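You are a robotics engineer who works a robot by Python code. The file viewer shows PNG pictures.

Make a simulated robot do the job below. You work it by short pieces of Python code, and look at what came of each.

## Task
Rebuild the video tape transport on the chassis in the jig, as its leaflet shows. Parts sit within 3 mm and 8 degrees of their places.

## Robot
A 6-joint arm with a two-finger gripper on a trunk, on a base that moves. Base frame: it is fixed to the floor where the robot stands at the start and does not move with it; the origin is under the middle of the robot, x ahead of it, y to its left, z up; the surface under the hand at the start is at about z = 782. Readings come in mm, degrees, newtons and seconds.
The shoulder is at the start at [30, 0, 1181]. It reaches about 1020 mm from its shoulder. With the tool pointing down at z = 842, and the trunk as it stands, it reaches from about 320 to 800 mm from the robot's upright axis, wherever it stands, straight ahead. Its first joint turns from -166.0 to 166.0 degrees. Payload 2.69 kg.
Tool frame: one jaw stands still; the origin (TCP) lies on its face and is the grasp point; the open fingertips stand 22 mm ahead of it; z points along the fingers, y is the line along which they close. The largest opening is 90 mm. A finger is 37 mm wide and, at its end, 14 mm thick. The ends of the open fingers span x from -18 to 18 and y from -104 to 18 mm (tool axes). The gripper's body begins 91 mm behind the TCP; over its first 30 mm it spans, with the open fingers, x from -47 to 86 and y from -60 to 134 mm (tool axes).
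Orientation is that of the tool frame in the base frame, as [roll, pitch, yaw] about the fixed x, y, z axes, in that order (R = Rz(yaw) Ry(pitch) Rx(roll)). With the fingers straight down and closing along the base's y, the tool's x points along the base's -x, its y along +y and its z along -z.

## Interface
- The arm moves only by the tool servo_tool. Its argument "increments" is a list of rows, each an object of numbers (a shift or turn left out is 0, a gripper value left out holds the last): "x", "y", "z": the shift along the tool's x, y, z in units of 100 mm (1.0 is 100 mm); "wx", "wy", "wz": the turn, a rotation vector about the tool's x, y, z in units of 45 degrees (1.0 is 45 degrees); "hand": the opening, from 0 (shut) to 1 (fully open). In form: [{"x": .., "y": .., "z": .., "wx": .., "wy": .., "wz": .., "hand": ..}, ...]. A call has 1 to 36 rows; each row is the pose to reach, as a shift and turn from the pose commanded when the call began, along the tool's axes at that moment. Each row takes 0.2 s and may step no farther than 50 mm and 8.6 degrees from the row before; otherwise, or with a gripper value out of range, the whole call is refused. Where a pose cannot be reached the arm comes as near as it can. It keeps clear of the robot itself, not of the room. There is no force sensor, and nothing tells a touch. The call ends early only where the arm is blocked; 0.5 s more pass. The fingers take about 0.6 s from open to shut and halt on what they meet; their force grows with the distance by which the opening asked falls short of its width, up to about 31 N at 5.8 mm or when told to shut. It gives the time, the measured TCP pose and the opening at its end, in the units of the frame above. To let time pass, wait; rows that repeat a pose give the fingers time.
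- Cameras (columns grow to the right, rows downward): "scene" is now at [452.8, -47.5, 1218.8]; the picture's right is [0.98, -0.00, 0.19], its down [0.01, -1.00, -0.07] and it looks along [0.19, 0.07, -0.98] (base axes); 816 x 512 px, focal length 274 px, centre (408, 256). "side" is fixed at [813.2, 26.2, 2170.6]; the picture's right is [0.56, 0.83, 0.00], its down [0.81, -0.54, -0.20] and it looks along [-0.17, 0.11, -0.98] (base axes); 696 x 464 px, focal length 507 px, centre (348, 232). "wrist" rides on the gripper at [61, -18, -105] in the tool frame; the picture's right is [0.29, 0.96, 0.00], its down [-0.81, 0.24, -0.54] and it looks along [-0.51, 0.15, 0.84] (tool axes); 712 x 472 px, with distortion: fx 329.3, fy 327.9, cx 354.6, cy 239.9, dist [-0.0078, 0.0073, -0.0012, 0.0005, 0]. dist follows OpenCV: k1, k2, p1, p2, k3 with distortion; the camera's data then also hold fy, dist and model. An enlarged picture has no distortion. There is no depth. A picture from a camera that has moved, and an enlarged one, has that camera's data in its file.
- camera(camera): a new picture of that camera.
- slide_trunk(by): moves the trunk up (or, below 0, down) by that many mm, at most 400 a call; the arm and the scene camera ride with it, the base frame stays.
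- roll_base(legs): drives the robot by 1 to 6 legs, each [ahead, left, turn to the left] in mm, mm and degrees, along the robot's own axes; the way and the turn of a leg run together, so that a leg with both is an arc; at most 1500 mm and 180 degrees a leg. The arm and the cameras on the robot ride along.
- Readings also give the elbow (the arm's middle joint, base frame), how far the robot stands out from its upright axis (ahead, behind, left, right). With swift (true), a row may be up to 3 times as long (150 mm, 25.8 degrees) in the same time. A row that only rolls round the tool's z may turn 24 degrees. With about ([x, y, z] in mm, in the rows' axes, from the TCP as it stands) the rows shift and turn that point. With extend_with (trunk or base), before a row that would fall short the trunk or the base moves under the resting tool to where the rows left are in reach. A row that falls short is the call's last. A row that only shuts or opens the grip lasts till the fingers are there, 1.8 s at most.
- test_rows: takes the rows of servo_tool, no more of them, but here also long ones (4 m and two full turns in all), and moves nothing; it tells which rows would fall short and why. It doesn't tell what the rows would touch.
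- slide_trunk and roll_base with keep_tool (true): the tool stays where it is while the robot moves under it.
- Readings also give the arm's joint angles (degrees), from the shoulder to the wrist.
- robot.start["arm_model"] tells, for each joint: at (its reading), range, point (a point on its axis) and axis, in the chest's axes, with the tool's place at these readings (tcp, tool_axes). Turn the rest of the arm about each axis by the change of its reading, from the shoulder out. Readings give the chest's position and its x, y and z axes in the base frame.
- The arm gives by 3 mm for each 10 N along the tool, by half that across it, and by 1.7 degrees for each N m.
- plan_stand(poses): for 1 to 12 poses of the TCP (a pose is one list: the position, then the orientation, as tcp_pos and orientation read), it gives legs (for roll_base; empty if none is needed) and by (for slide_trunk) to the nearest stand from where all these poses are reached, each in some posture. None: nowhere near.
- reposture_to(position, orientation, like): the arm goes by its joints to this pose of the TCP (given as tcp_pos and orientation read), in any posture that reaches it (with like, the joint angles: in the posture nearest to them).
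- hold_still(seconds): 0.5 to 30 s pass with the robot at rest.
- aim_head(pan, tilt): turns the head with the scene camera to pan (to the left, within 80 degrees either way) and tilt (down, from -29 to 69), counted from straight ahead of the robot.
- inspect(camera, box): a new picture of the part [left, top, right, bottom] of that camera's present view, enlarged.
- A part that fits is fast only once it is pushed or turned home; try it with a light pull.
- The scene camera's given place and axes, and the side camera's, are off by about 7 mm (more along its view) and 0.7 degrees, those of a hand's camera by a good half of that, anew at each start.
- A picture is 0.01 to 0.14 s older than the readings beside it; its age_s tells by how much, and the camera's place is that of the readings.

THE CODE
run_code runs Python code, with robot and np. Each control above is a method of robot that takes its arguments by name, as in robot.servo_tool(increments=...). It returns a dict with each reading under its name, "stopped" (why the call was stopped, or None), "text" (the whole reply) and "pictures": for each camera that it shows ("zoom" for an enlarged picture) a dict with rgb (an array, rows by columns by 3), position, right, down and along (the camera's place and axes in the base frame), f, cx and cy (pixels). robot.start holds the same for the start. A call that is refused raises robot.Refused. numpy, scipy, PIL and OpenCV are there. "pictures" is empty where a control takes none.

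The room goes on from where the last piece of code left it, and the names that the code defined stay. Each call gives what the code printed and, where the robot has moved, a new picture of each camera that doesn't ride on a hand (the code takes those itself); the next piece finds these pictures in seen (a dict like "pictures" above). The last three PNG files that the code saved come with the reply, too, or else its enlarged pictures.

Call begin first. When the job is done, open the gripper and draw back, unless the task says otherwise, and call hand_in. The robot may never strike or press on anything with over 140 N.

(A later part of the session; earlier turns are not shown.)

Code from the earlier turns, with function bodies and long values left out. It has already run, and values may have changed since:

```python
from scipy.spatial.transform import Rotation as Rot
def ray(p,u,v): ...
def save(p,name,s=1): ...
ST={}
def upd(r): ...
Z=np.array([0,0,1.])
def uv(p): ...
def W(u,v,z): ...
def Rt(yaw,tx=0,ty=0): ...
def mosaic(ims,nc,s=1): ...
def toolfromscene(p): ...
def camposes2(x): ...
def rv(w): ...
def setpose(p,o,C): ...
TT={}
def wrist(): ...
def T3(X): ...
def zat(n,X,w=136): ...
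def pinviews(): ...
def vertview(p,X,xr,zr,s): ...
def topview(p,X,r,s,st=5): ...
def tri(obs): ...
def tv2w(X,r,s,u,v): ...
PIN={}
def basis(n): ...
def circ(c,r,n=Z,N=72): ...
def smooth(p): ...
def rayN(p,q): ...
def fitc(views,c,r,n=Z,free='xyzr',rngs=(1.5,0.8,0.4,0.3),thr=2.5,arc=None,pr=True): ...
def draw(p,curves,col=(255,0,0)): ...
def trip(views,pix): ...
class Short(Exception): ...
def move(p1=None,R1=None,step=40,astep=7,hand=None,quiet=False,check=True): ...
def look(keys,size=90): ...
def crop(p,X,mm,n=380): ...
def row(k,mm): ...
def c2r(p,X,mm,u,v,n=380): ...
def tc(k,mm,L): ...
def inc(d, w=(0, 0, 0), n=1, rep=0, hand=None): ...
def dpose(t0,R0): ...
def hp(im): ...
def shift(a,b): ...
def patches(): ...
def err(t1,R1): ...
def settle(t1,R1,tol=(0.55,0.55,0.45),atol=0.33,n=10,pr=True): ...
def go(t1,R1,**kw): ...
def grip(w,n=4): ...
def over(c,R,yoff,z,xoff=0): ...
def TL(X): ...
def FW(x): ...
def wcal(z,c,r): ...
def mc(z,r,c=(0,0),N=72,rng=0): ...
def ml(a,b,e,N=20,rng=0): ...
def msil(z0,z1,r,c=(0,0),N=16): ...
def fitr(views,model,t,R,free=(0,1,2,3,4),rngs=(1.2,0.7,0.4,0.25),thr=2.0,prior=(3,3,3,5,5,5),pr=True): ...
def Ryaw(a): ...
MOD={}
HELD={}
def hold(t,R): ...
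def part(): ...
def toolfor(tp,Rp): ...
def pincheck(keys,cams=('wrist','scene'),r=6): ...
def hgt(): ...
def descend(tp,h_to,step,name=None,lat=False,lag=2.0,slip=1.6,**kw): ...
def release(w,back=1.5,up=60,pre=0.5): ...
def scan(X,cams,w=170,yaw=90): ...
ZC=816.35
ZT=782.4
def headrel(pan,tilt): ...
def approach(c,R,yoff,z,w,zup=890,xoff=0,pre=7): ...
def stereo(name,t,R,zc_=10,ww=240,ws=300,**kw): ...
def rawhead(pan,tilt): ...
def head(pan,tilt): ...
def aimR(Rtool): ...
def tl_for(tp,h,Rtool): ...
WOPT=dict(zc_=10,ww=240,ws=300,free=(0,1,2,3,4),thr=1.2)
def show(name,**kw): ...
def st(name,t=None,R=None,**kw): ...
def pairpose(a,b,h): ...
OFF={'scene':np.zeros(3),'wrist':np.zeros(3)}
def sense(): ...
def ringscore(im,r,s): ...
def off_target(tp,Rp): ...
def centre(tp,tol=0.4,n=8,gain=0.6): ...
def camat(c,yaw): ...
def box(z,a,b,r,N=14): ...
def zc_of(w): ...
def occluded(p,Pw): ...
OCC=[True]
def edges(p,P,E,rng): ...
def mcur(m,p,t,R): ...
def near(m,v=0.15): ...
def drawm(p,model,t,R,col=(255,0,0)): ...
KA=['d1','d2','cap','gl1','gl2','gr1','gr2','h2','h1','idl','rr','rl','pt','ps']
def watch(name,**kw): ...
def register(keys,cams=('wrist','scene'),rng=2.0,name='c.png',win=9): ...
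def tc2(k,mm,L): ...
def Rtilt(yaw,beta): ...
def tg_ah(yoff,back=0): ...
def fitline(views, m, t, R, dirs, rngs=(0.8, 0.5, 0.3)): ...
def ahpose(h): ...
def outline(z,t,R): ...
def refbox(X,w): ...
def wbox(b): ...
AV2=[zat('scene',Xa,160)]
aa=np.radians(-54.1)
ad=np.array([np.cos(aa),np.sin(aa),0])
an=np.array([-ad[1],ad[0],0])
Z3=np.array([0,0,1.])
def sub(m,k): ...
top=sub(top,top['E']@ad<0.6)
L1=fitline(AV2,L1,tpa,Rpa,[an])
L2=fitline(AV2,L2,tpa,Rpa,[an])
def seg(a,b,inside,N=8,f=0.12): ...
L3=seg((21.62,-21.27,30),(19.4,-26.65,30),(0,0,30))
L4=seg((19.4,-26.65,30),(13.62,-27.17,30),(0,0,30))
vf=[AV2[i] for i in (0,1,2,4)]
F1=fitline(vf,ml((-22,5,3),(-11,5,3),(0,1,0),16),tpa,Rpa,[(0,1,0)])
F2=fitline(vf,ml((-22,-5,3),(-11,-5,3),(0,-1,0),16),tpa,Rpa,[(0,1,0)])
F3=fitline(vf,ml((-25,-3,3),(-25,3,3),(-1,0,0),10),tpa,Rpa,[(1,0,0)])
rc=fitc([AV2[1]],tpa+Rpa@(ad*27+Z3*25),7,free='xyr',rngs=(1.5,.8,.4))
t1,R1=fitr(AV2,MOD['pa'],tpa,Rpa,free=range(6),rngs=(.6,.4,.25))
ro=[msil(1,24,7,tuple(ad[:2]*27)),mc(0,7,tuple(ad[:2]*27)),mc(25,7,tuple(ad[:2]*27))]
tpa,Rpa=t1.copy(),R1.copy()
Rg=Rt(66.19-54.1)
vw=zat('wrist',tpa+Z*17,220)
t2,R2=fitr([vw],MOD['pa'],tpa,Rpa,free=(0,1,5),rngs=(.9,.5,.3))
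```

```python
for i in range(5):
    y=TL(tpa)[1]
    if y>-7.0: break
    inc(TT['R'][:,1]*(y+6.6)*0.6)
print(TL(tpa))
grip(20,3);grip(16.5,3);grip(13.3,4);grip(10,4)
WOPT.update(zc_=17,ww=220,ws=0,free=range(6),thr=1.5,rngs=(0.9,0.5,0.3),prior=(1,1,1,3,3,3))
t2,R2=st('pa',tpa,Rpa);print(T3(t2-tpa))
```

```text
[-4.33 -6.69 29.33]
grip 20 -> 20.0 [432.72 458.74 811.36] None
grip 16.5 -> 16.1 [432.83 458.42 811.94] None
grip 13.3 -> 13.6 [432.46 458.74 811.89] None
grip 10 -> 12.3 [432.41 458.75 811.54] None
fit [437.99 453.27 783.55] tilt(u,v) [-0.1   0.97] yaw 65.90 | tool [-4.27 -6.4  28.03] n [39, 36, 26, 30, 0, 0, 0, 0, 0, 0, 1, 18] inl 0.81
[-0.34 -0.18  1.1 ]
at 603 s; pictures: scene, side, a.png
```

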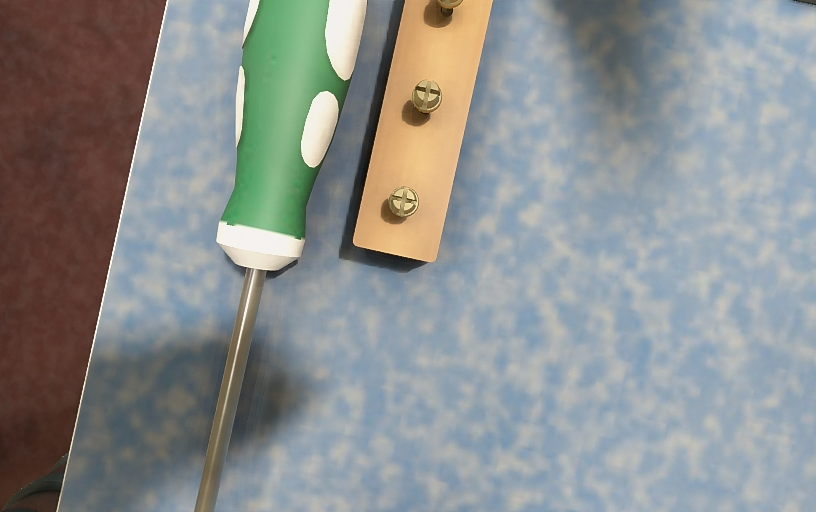

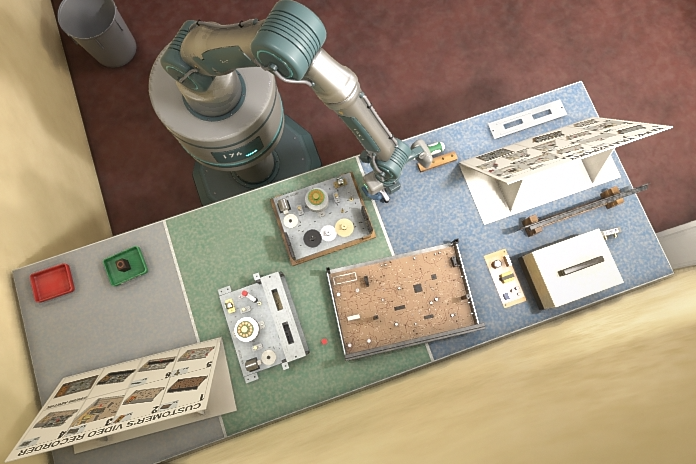

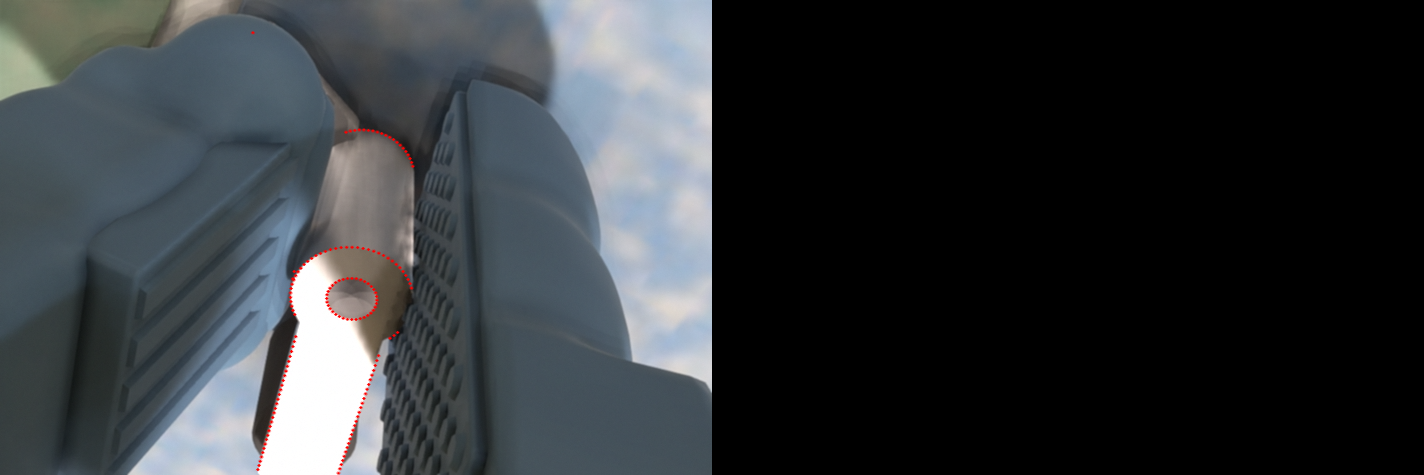

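```python
t2,R2=st('pa',tpa,Rpa,free=(0,1,3,4,5),ww=250);print(T3(t2-tpa))
bx=refbox(tpa+Z*20,150);ref=wbox(bx)
inc(Z*6,n=2);print(shift(ref,wbox(bx)))
move(TT['t']+Z*90,None,step=20);print(shift(ref,wbox(bx)),ST['gripper_width'])
head(-35,38)
t,R=part()
vs=[zat('wrist',t+Z*17,250),zat('scene',t+Z*15,170)]
save(mosaic([drawm(p,MOD['pa'],t,R) for p in vs],2),'a.png')
```

```text
fit [438.66 453.73 782.45] tilt(u,v) [-0.08  0.55] yaw 66.02 | tool [-5.02 -6.09 29.12] n [39, 36, 30, 30, 8, 8, 0, 0, 0, 0, 1, 17] inl 0.76
[ 0.33  0.27 -0.  ]
(array([ 0.15, -0.34], dtype=float32), 0.9255796342680979)
-> [433.07 459.43 907.76] err [ 0.55  1.47 -0.56] [-0.02  0.    0.01] w 12.3 j [-41.6, 30.1, 0.0, 106.4, -0.4, 43.2, 30.9]
(array([-0.06, -0.11], dtype=float32), 0.6981599749484401) 12.3
head [-35.1, 38.1] tool jump [ 0.58 -0.51  0.54] [-0.05 -0.1  -0.08]
at 607 s; pictures: scene, side, a.png
```

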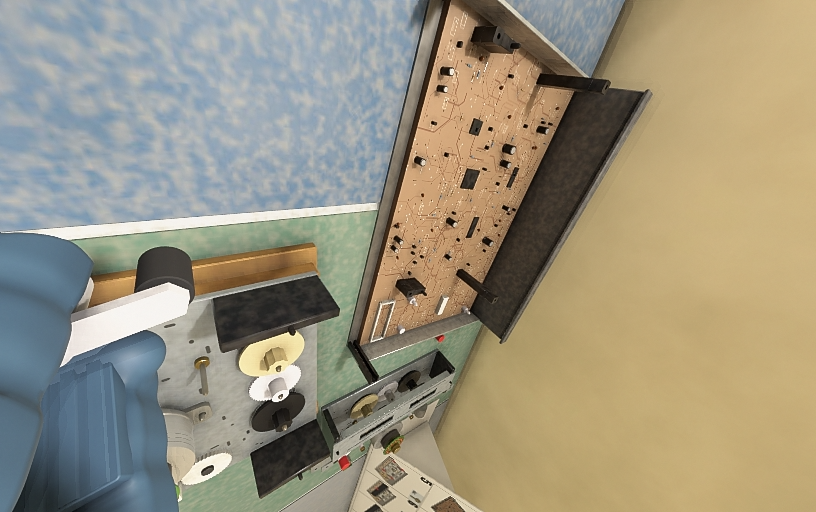

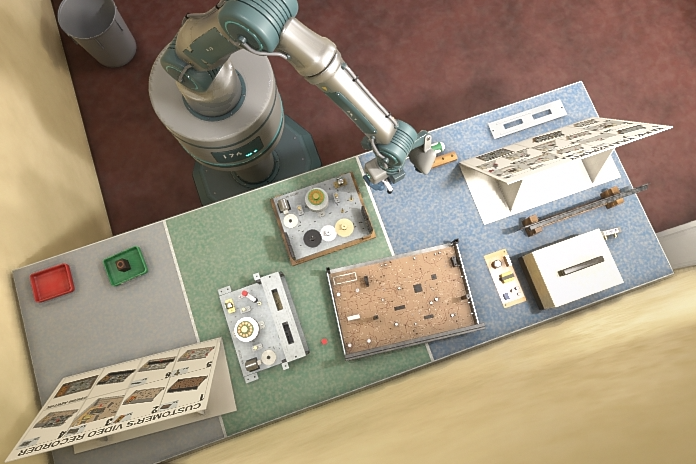

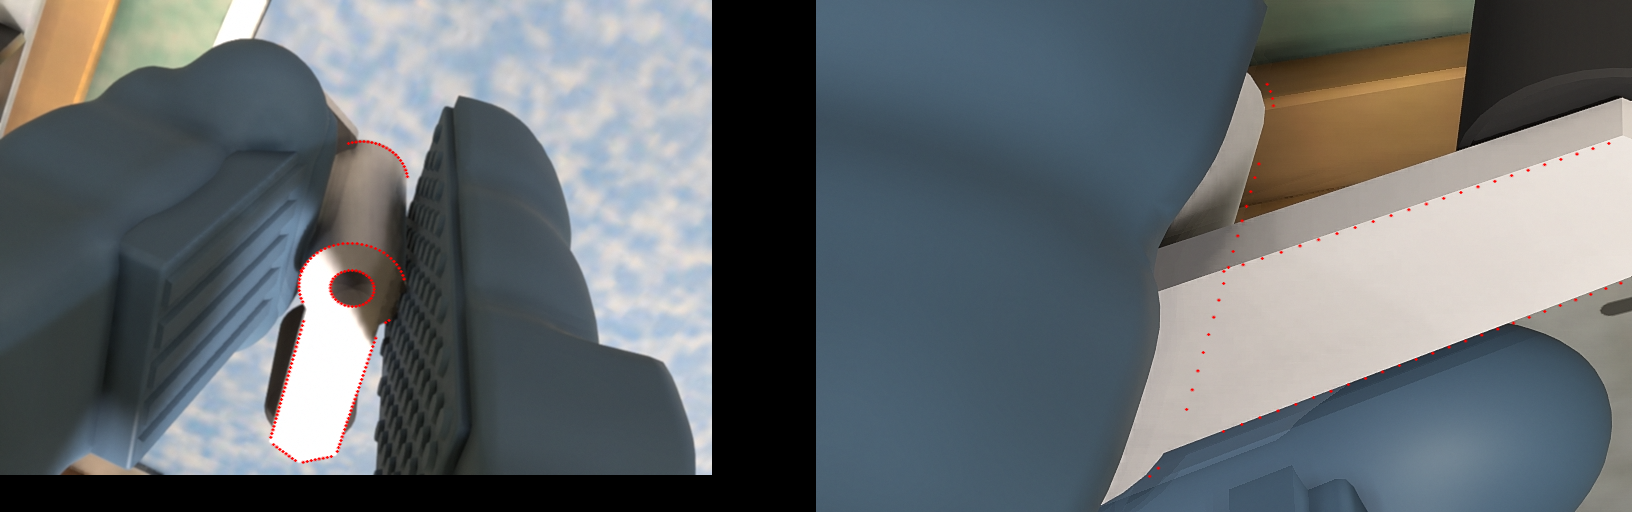

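```python
vs=[zat('wrist',t+Z*17,250),zat('scene',t+R@(ad*18+Z3*20),200)]
t2,R2=fitr(vs,MOD['pa'],t,R,free=range(6),thr=1.5,rngs=(.9,.5,.3),prior=(1,1,1,3,3,3));print(T3(t2-t))
save(mosaic([drawm(p,MOD['pa'],t2,R2) for p in vs],2),'b.png')
head(0,0)
tp=PIN['pt'].copy();tp[2]=ZC;d=T3(PIN['pt']-PIN['ps']);Rp=Ryaw(np.degrees(np.arctan2(d[1],d[0])));print(d)
t_,R_=toolfor(tp+Z*75,Rp);move(t_,R_,step=30)
t_,R_=toolfor(tp+Z*49,Rp);go(t_,R_,step=12)
print(KA)
register(KA,cams=('wrist',))
save(wrist()['rgb'],'a.png')
```

```text
fit [439.76 453.62 879.24] tilt(u,v) [0.09 1.04] yaw 66.14 | tool [-4.79 -6.29 29.11] n [39, 34, 30, 24, 8, 3, 0, 0, 0, 0, 1, 20, 1, 0, 23, 30, 8, 8, 0, 0, 0, 0, 6, 3] inl 0.65
[-0.19 -0.24  0.01]
head [0.1, 0.0] tool jump [-0.11  0.4  -0.17] [0.12 0.08 0.07]
[20.   -0.12 29.17]
-> [435.43 372.5  919.76] err [-1.82  0.02 -0.74] [ 0.23 -0.12 -0.04] w 12.3 j [-33.6, 23.2, 0.0, 116.2, -0.2, 39.8, 89.1]
settled 1 [437.51 372.64 894.47] err [ 0.26  0.16 -0.03] [ 0.17 -0.16  0.12]
['d1', 'd2', 'cap', 'gl1', 'gl2', 'gr1', 'gr2', 'h2', 'h1', 'idl', 'rr', 'rl', 'pt', 'ps']
wrist camera shift [-0.72  0.64  0.09] res 0.14 5
OFF {'scene': array([0., 0., 0.]), 'wrist': array([ 0.87,  0.75, -0.42])}
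at 613 s; pictures: scene, side, b.png, c.png, a.png
```

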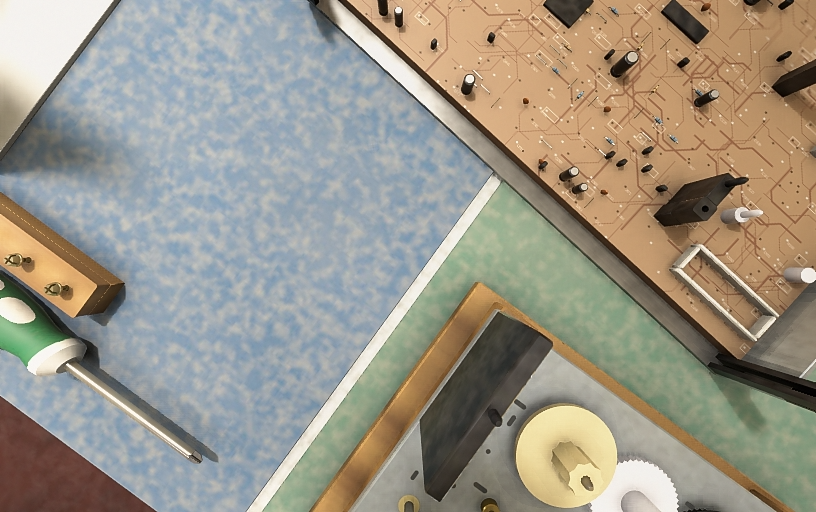

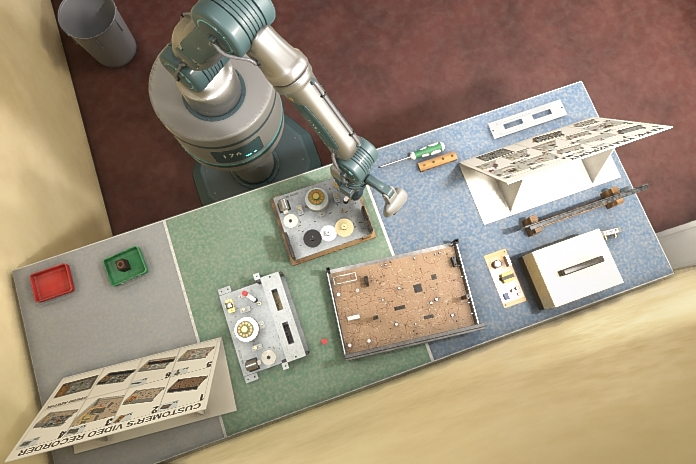

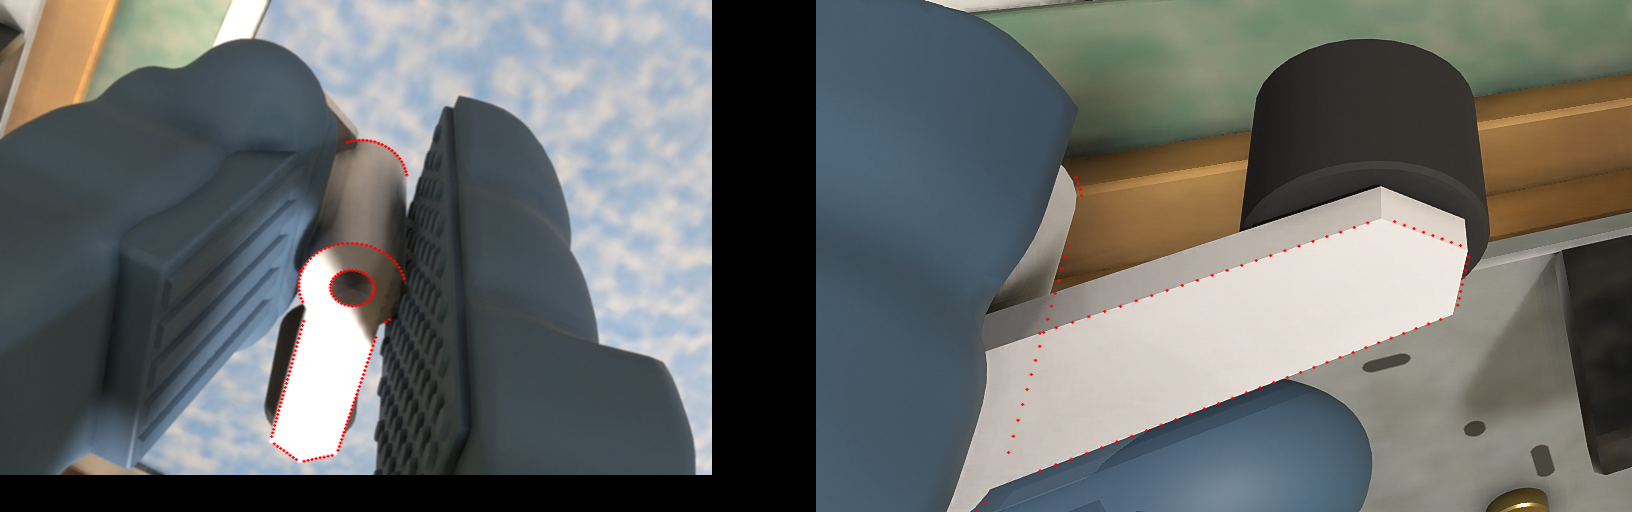

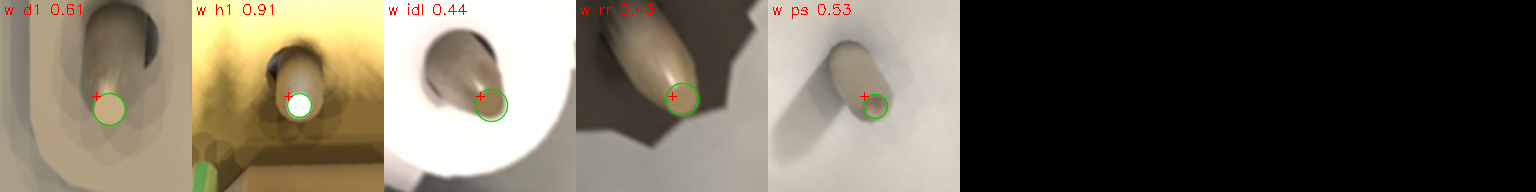

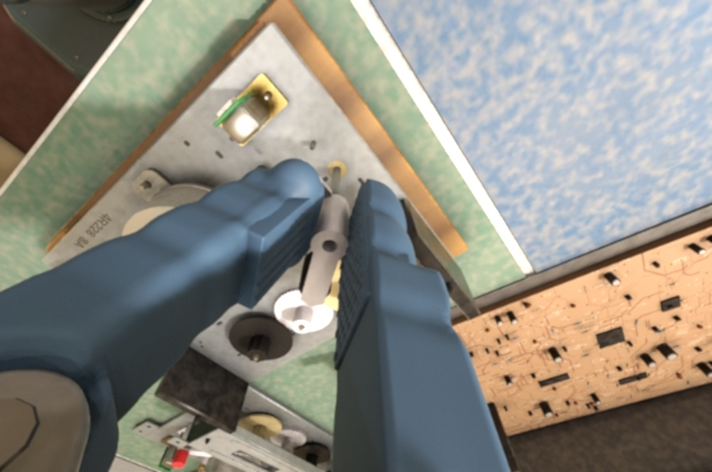

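```python
HELD['t']=HELD['t']+np.array([0.93,-0.21,0])
tA,RA=part()
t2,R2=st('pa',free=(0,1,3,4,5),ww=250);print(T3(t2-tA),T3(Rot.from_matrix(R2@RA.T).as_rotvec(degrees=True)))
t_,R_=toolfor(tp+Z*42.5,Rp);go(t_,R_,step=4,tol=(.45,.45,.6))
off_target(tp,Rp)
vw=zat('wrist',part()[0]+Z*8,200)
im=drawm(vw,MOD['pa']+[mc(0,2.87,N=24)],*part())
pp=dict(vw);pp['rgb']=im
save(draw(pp,[tp+Z*np.linspace(0,39,20)[:,None]],(0,255,0)),'b.png')
```

```text
fit [434.97 365.82 865.29] tilt(u,v) [ 0.02 -0.36] yaw -0.37 | tool [-4.   -6.33 29.12] n [39, 36, 29, 17, 8, 8, 0, 0, 0, 0, 1, 20] inl 0.77
[-0.07  0.06 -0.  ] [ 0.19  0.18 -0.16]
settled 2 [438.03 372.11 888.51] err [0.1  0.22 0.53] [ 0.27  0.11 -0.05]
part-target [0.04 0.36] h 43.0 rot [ 0.27  0.11 -0.05]
at 614 s; pictures: scene, side, a.png, b.png
```

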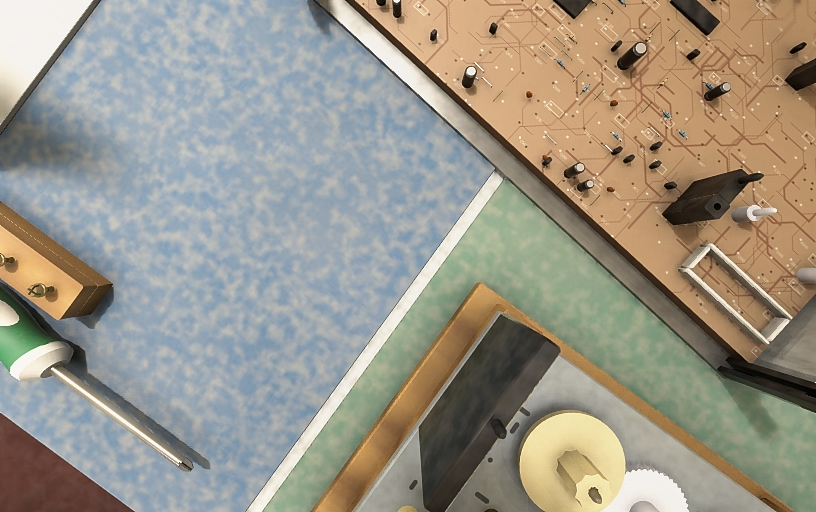

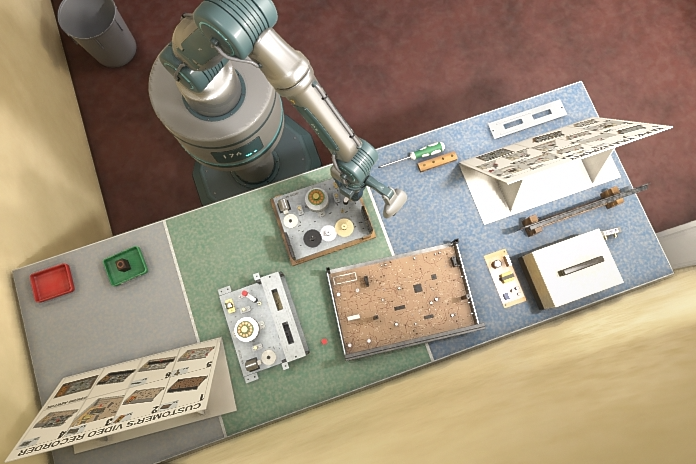

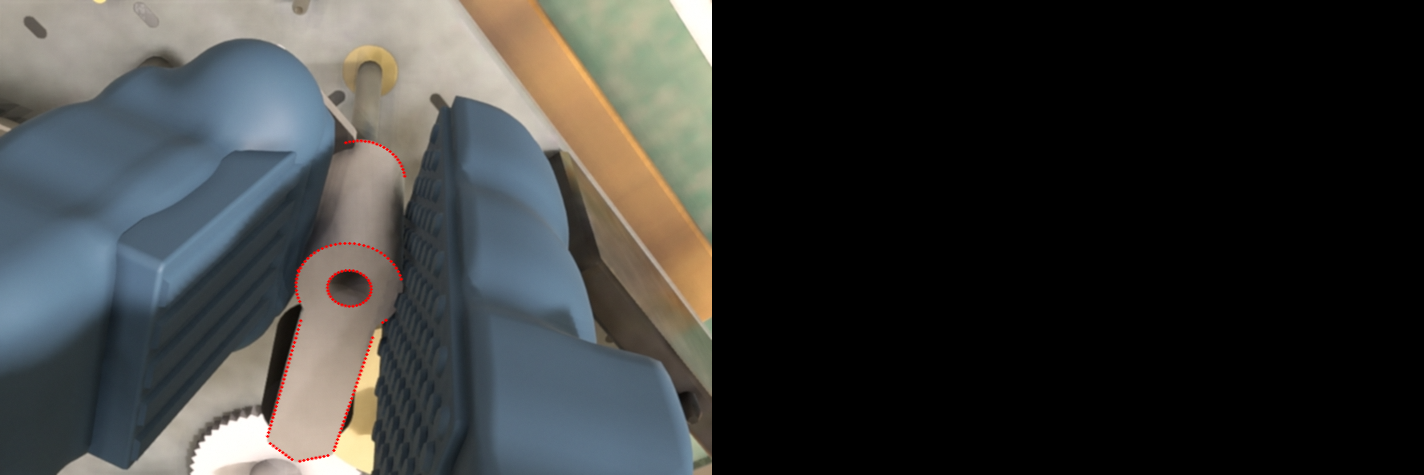

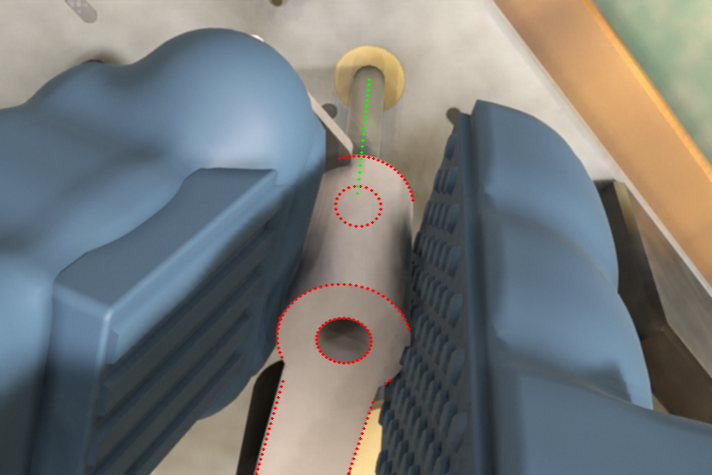

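```python
WOPT.update(ww=250)
ok=descend(tp,33,1.5,'pa',lat=True,slip=2.0)
print(ok)
if ok: ok=descend(tp,13,3,'pa',lat=True,slip=2.0)
off_target(tp,Rp)
show('pa');save(wrist()['rgb'],'b.png')
```

```text
h 41.3 lat 0.81 -0.15 lag -0.3 w 12.3 inhand [-0.37  0.23  0.42] tilt [ 0.49 -0.32]
h 40.0 lat 0.12 -0.44 lag -0.1 w 12.3 inhand [-0.33  0.21  0.34] tilt [ 0.44 -0.37]
h 38.5 lat -0.75 -0.69 lag -0.2 w 12.3 inhand [-0.39  0.26  0.48] tilt [ 0.47 -0.32]
h 36.8 lat -0.42 0.00 lag -0.5 w 12.3 inhand [-0.33  0.23  0.42] tilt [ 0.41 -0.33]
h 35.5 lat -0.09 0.10 lag -0.4 w 12.3 inhand [-0.34  0.2   0.38] tilt [ 0.39 -0.23]
h 34.1 lat 0.12 0.36 lag -0.4 w 12.3 inhand [-0.4   0.21  0.58] tilt [ 0.38 -0.09]
h 32.4 lat 0.09 0.37 lag -0.6 w 12.3 inhand [-0.29  0.13  0.52] tilt [0.25 0.04]
True
h 29.8 lat 0.15 0.37 lag 0.1 w 12.3 inhand [-0.33  0.14  0.57] tilt [0.28 0.06]
h 26.7 lat -0.35 0.07 lag -0.2 w 12.3 inhand [-0.26  0.1   0.52] tilt [0.12 0.07]
h 23.6 lat -0.18 0.21 lag -0.5 w 12.3 inhand [-0.25  0.09  0.52] tilt [0.15 0.11]
h 21.1 lat -0.02 0.35 lag -0.2 w 12.3 inhand [-0.29  0.11  0.56] tilt [0.18 0.12]
h 18.9 lat 0.01 0.39 lag 0.3 w 12.3 inhand [-0.28  0.1   0.56] tilt [0.13 0.11]
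h 15.6 lat -0.06 -0.25 lag -0.1 w 12.3 inhand [-0.33  0.12  0.6 ] tilt [0.17 0.04]
h 13.0 lat 0.04 0.13 lag -0.0 w 12.3 inhand [-0.26  0.13  0.56] tilt [0.12 0.05]
part-target [0.04 0.13] h 13.0 rot [ 0.26  0.14 -0.05]
at 622 s; pictures: scene, side, a.png, b.png
```

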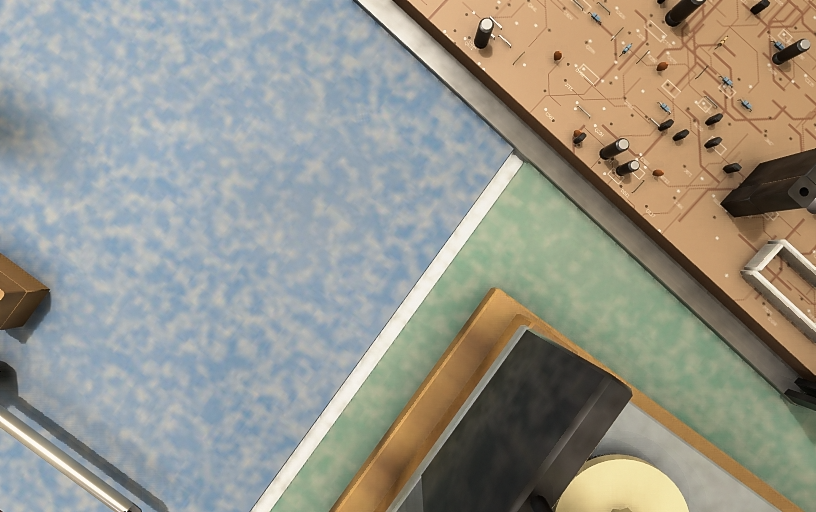

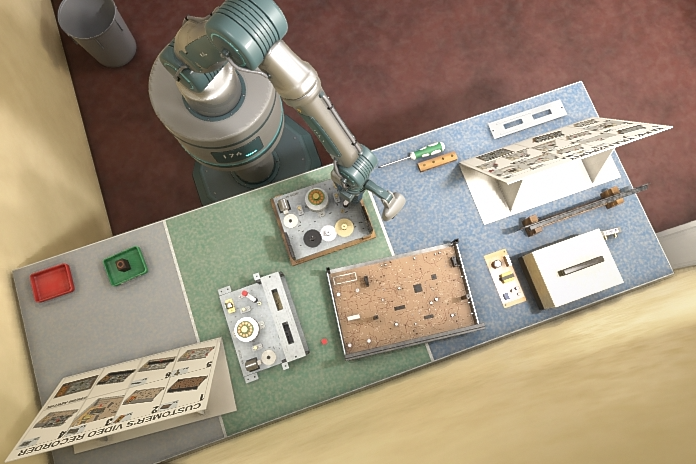

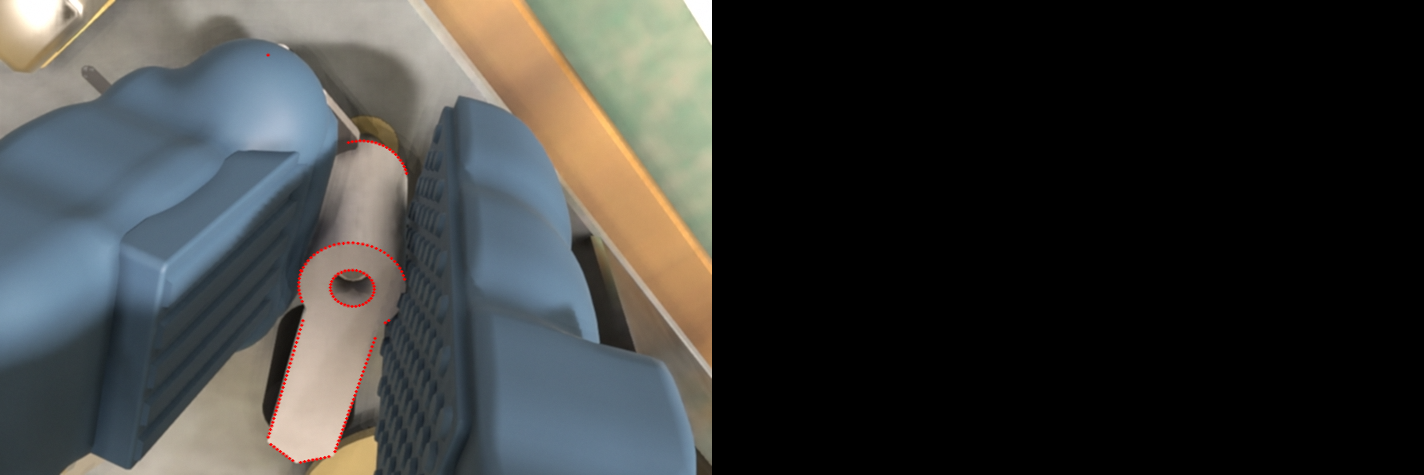

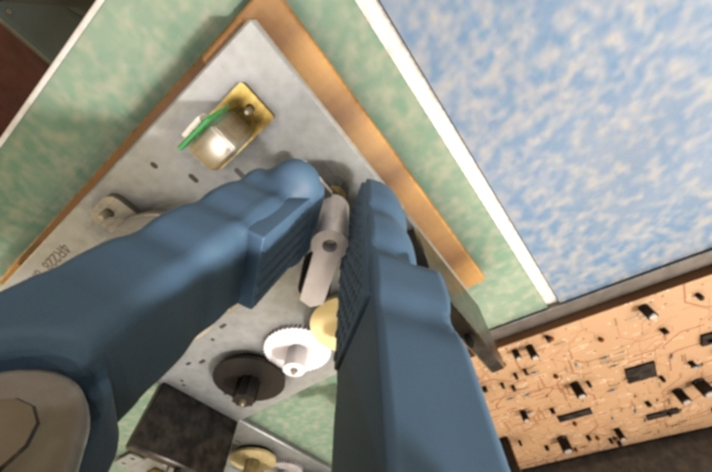

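```python
ok=descend(tp,1.5,1.45,'pa',lat=True,slip=1.6,lag=1.6)
off_target(tp,Rp)
show('pa');save(wrist()['rgb'],'b.png')
```

```text
h 11.4 lat 0.05 0.34 lag -0.1 w 12.3 inhand [-0.28  0.14  0.6 ] tilt [0.1  0.11]
h 10.1 lat 0.06 0.33 lag 0.0 w 12.3 inhand [-0.29  0.15  0.61] tilt [0.12 0.09]
h 8.7 lat 0.06 0.33 lag 0.0 w 12.3 inhand [-0.25  0.15  0.6 ] tilt [0.05 0.08]
h 7.0 lat 0.03 0.16 lag -0.2 w 12.3 inhand [-0.31  0.16  0.68] tilt [0.15 0.16]
h 5.4 lat 0.53 -0.11 lag -0.4 w 12.3 inhand [-0.29  0.15  0.63] tilt [0.04 0.08]
h 4.1 lat 0.42 -0.04 lag -0.2 w 12.3 inhand [-0.35  0.15  0.66] tilt [0.14 0.07]
h 2.8 lat 0.42 0.07 lag -0.1 w 12.3 inhand [-0.32  0.13  0.63] tilt [0.07 0.11]
h 1.5 lat 0.37 0.08 lag -0.0 w 12.3 inhand [-0.32  0.11  0.61] tilt [0.14 0.14]
part-target [0.37 0.08] h 1.5 rot [ 0.25  0.14 -0.04]
at 626 s; pictures: scene, side, a.png, b.png
```

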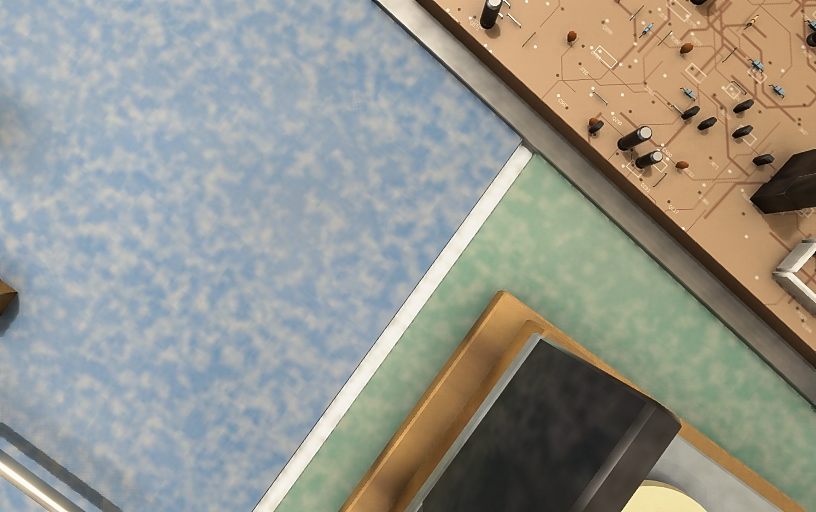

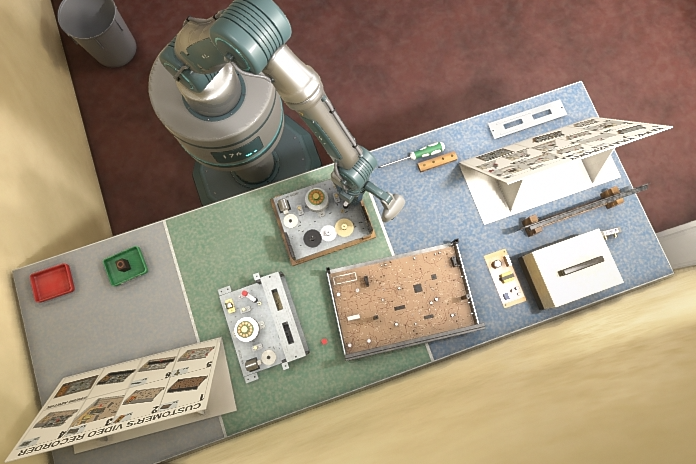

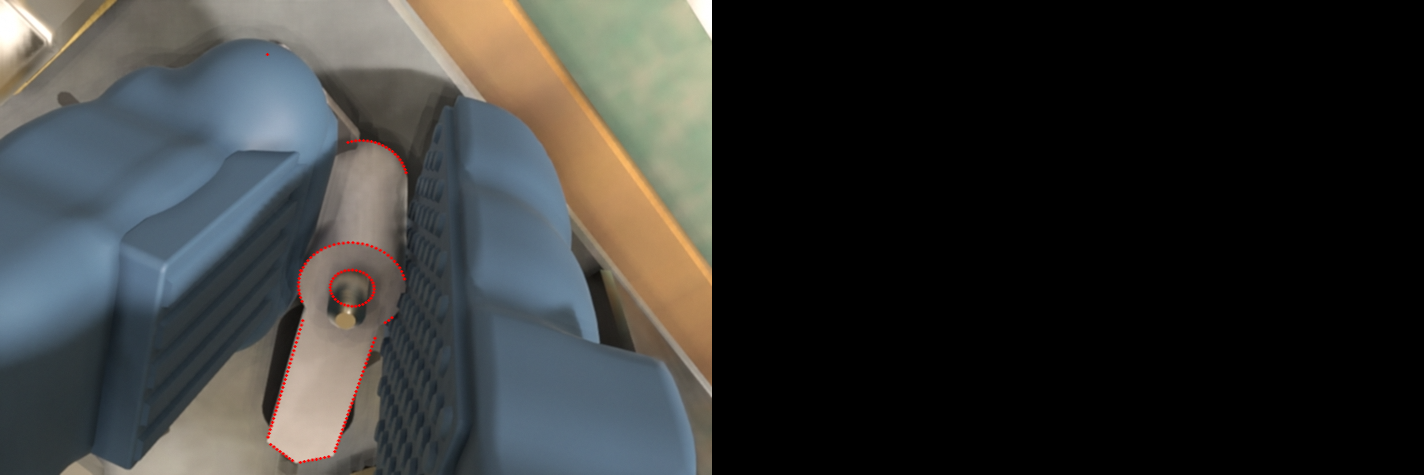

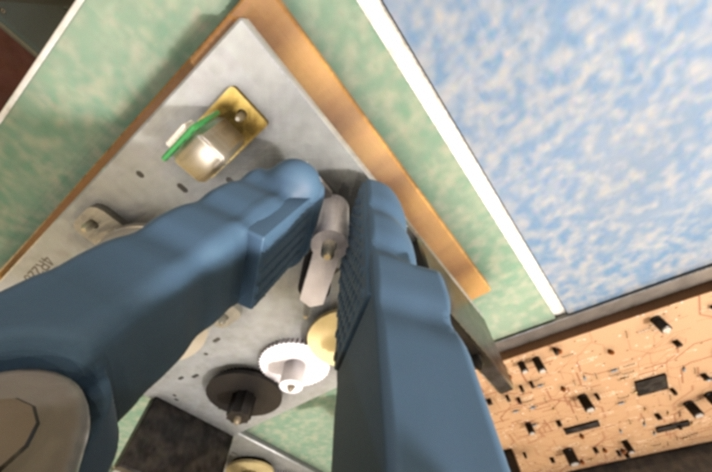

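```python
ok=descend(tp,0.3,1.2,'pa',slip=1.6,lag=1.6)
grip(19.5,4)
inc(TT['R'][:,1]*1.8+Z*0.5);print(T3(TT['t']),TL(tp))
inc(Z*8,n=2);print(TL(tp))
inc(Z*50,n=4)
inc(Z*10,hand=35,rep=3)
vs=[zat('wrist',tp+Z*15,170)]
OCC[0]=True
t2,R2=fitr(vs,MOD['pa'],tp,Rp,free=range(6),thr=1.5,rngs=(1.2,.9,.5,.3),prior=(1,1,1,3,3,3));print(T3(t2-tp))
save(drawm(vs[0],MOD['pa'],t2,R2),'a.png')
```

```text
h 0.1 lat 0.27 0.08 lag -0.2 w 12.3 inhand [-0.24  0.06  0.52] tilt [0.08 0.17]
grip 19.5 -> 19.8 [438.59 372.72 845.97] None
[439.39 373.54 846.61] [-4.61 -8.44 30.23]
[-4.09 -8.7  37.92]
fit [435.27 365.2  816.83] tilt(u,v) [-0.12 -0.05] yaw -0.76 | tool [-3.37 -8.05 97.38] n [51, 33, 29, 30, 0, 4, 16, 16, 10, 23, 32, 19] inl 0.86
[-0.13  0.31  0.48]
at 631 s; pictures: scene, side, a.png
```

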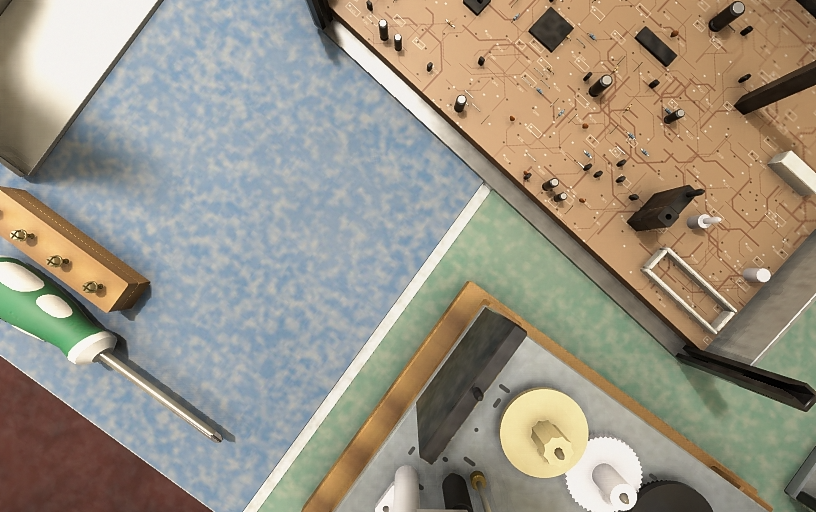

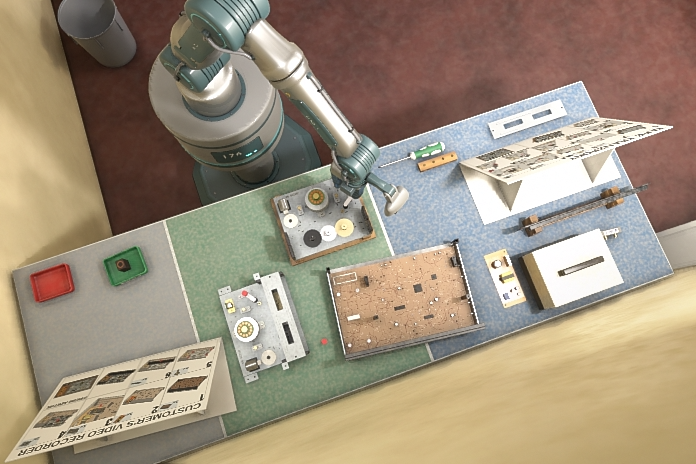

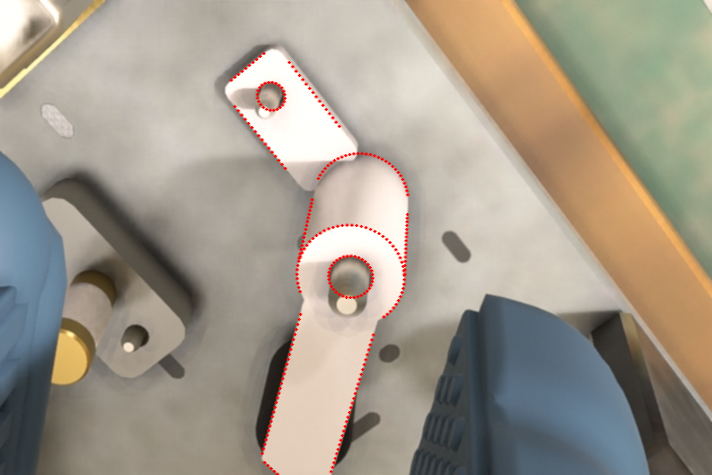

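```python
move(TT['t']+Z*20,None,quiet=True)
Xc=W(772.2,171.9,790)
CV=[]
for c in [(700,200,1000),(760,130,1000),(790,210,1000)]:
    s=camat(c,-90);CV.append(zat('scene',Xc,136));print(T3(s['position']),T3(TT['t']),ST['joint angles'])
print({k:v for k,v in ST.items() if k not in('pictures','text')})
save(mosaic([p['rgb'] for p in CV],2),'a.png')
```

```text
[707.77 198.66 999.69] [585.28 202.28 935.64] [-9.3, 30.2, 0.0, 100.8, 0.1, 48.8, 100.5]
[ 769.22  124.59 1000.82] [646.95 127.26 936.3 ] [-1.2, 36.4, 0.0, 89.5, 0.2, 53.7, 91.8]
[796.87 209.89 999.44] [674.61 212.18 934.89] [-8.9, 41.2, 0.0, 80.8, -0.3, 57.7, 99.9]
{'tcp_pos': [704.8, 34.0, 935.1], 'orientation': [179.8, 0.3, 75.5], 'gripper_width': 34.1, 'joint angles': [-8.9, 41.2, 0.0, 80.8, -0.3, 57.7, 99.9], 'robot x, y, heading': [38.3, 98.0, -13.8], 'head pan, tilt': [0.1, 0.0], 'trunk travel left (down, up)': [-130.0, 410.0], 't': 637.8, 'chest position': [43.4, 94.4, 1060.9], 'elbow': [364.2, 62.8, 1343.4]}
at 638 s; pictures: scene, side, a.png
```

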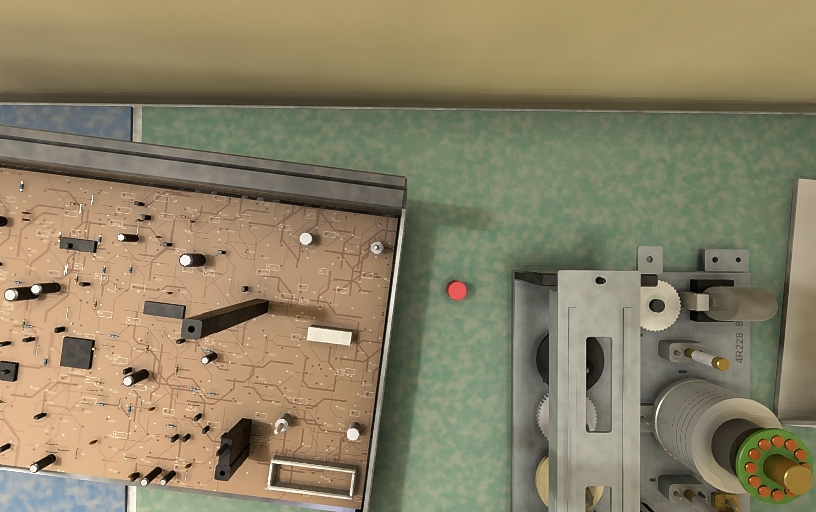

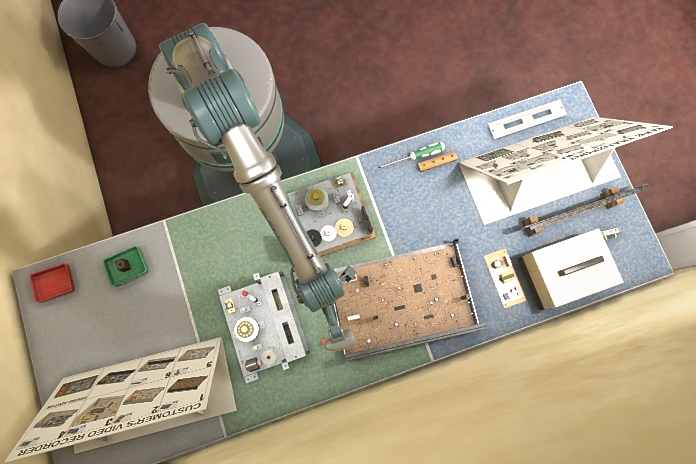

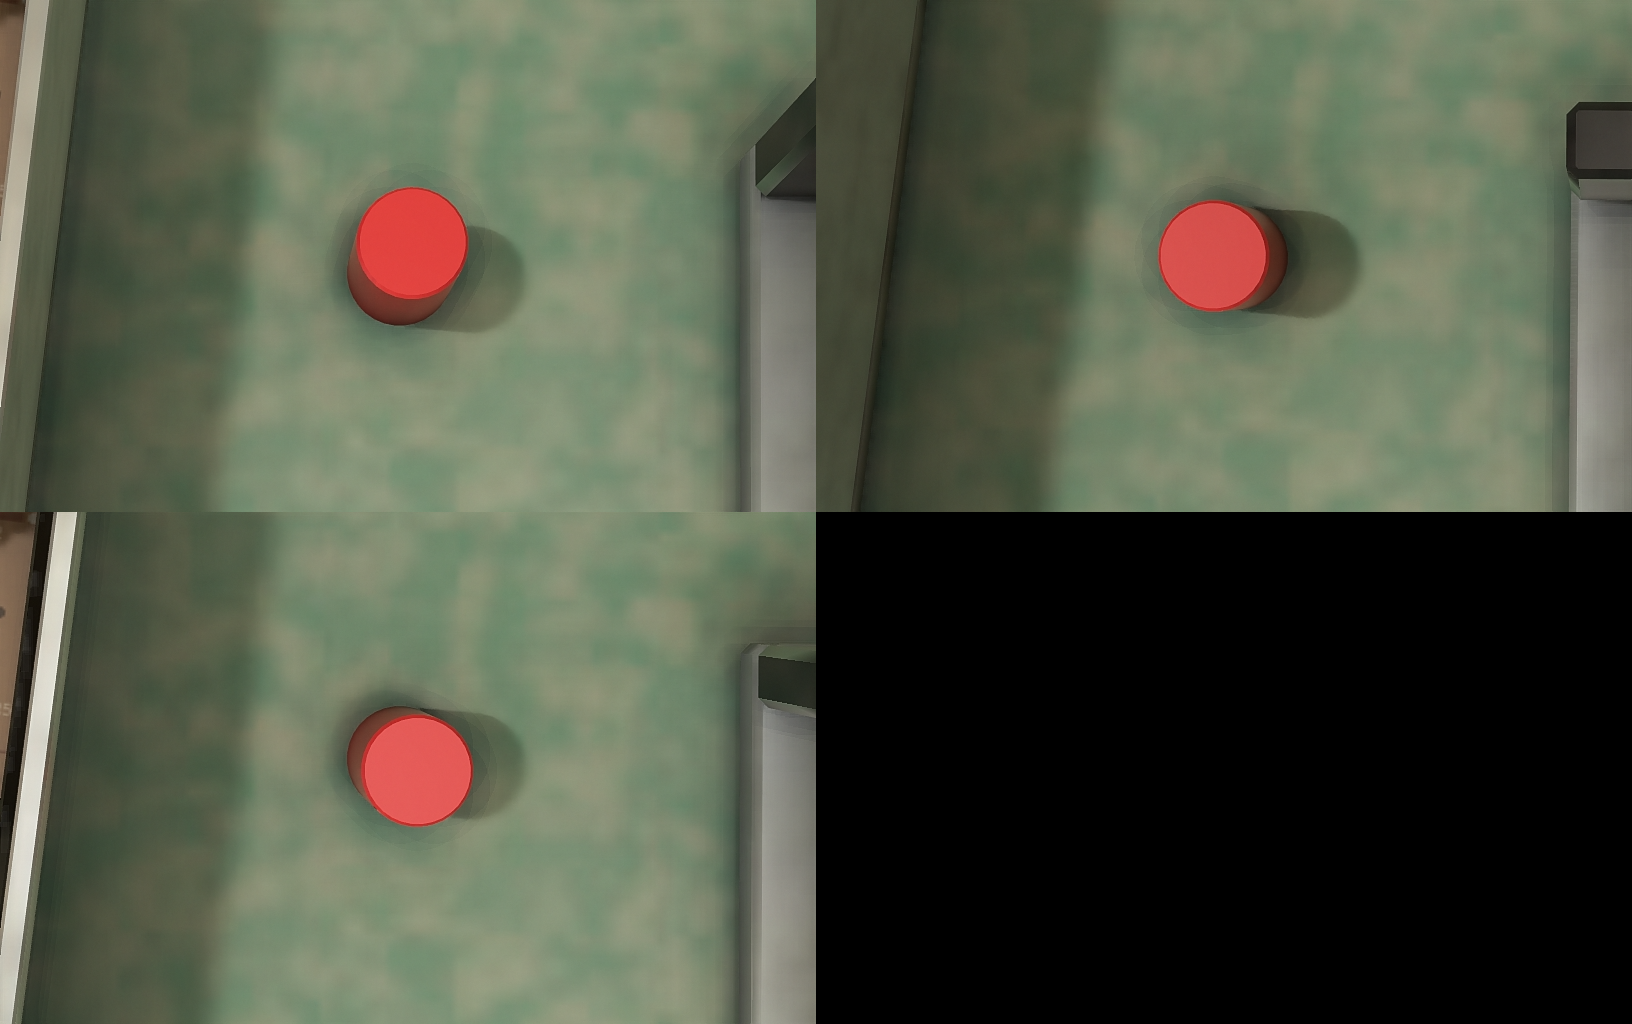

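```python
OCC[0]=False
cc=fitc(CV,W(772.2,171.9,795.35),6.6,free='xyzr',rngs=(.6,.3,.2))
tc0=cc[0].copy();tc0[2]-=13
MOD['cp']=[mc(13,6.6,N=48),near(mc(0,7,N=48),0.3),msil(1,12,7,N=12)]
t1,R1=fitr(CV,MOD['cp'],tc0,Ryaw(0),free=(0,1,2),rngs=(.4,.25))
save(mosaic([drawm(p,MOD['cp']+[mc(12.6,7)],t1,R1) for p in CV],2),'a.png')
r=robot.hold_still(seconds=0.5);print(r['text']);upd(r);s=sense()
def onz(p,q,z):
    d=ray(p,*q);return p['position']+d*(z-p['position'][2])/d[2]
for q in [(200,104),(408,107),(700,110),(408,111),(513,270),(513,500),(406,205),(378,505)]: print(q,T3(onz(s,q,ZT)))
save(robot.inspect(camera='scene',box=[480,220,816,512])['pictures']['zoom']['rgb'],'b.png')
save(robot.inspect(camera='side',box=[280,250,400,380])['pictures']['zoom']['rgb'],'c.png')
```

```text
circle [772.14 172.12 795.58] d 13.58 tilt [0. 0.] n [58, 66, 66] inl 0.79
fit [772.22 171.9  782.59] tilt(u,v) [0. 0.] yaw 0.00 | tool [-40.11  96.95 152.76] n [41, 17, 22, 28, 16, 15, 40, 17, 23] inl 0.79
t: 638.3
tcp_pos: [704.8, 34.0, 935.2]
orientation: [179.8, 0.3, 75.5]
gripper_width: 34.1
joint angles: [-8.9, 41.2, 0.0, 80.8, -0.3, 57.7, 99.9]
elbow: [364.2, 62.8, 1343.4]
trunk travel left (down, up): [-130.0, 410.0]
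robot x, y, heading: [38.3, 98.0, -13.8]
stands out: [801.0, 270.0, 270.0, 270.0]
chest position: [43.3, 96.5, 1061.0]
chest axes: [[0.9713, -0.2378, -0.0037], [0.2378, 0.9713, -0.0005], [0.0037, -0.0004, 1.0]]
head pan, tilt: [0.1, 0.0]
(200, 104) [916.49 375.83 782.4 ]
(408, 107) [916.49 210.71 782.4 ]
(700, 110) [917.45 -22.42 782.4 ]
(408, 111) [913.29 210.67 782.4 ]
(513, 270) [787.88 125.67 782.4 ]
(513, 500) [605.97 123.7  782.4 ]
(406, 205) [838.42 211.31 782.4 ]
(378, 505) [600.99 230.41 782.4 ]
at 638 s; pictures: scene, side, a.png, b.png, c.png
```

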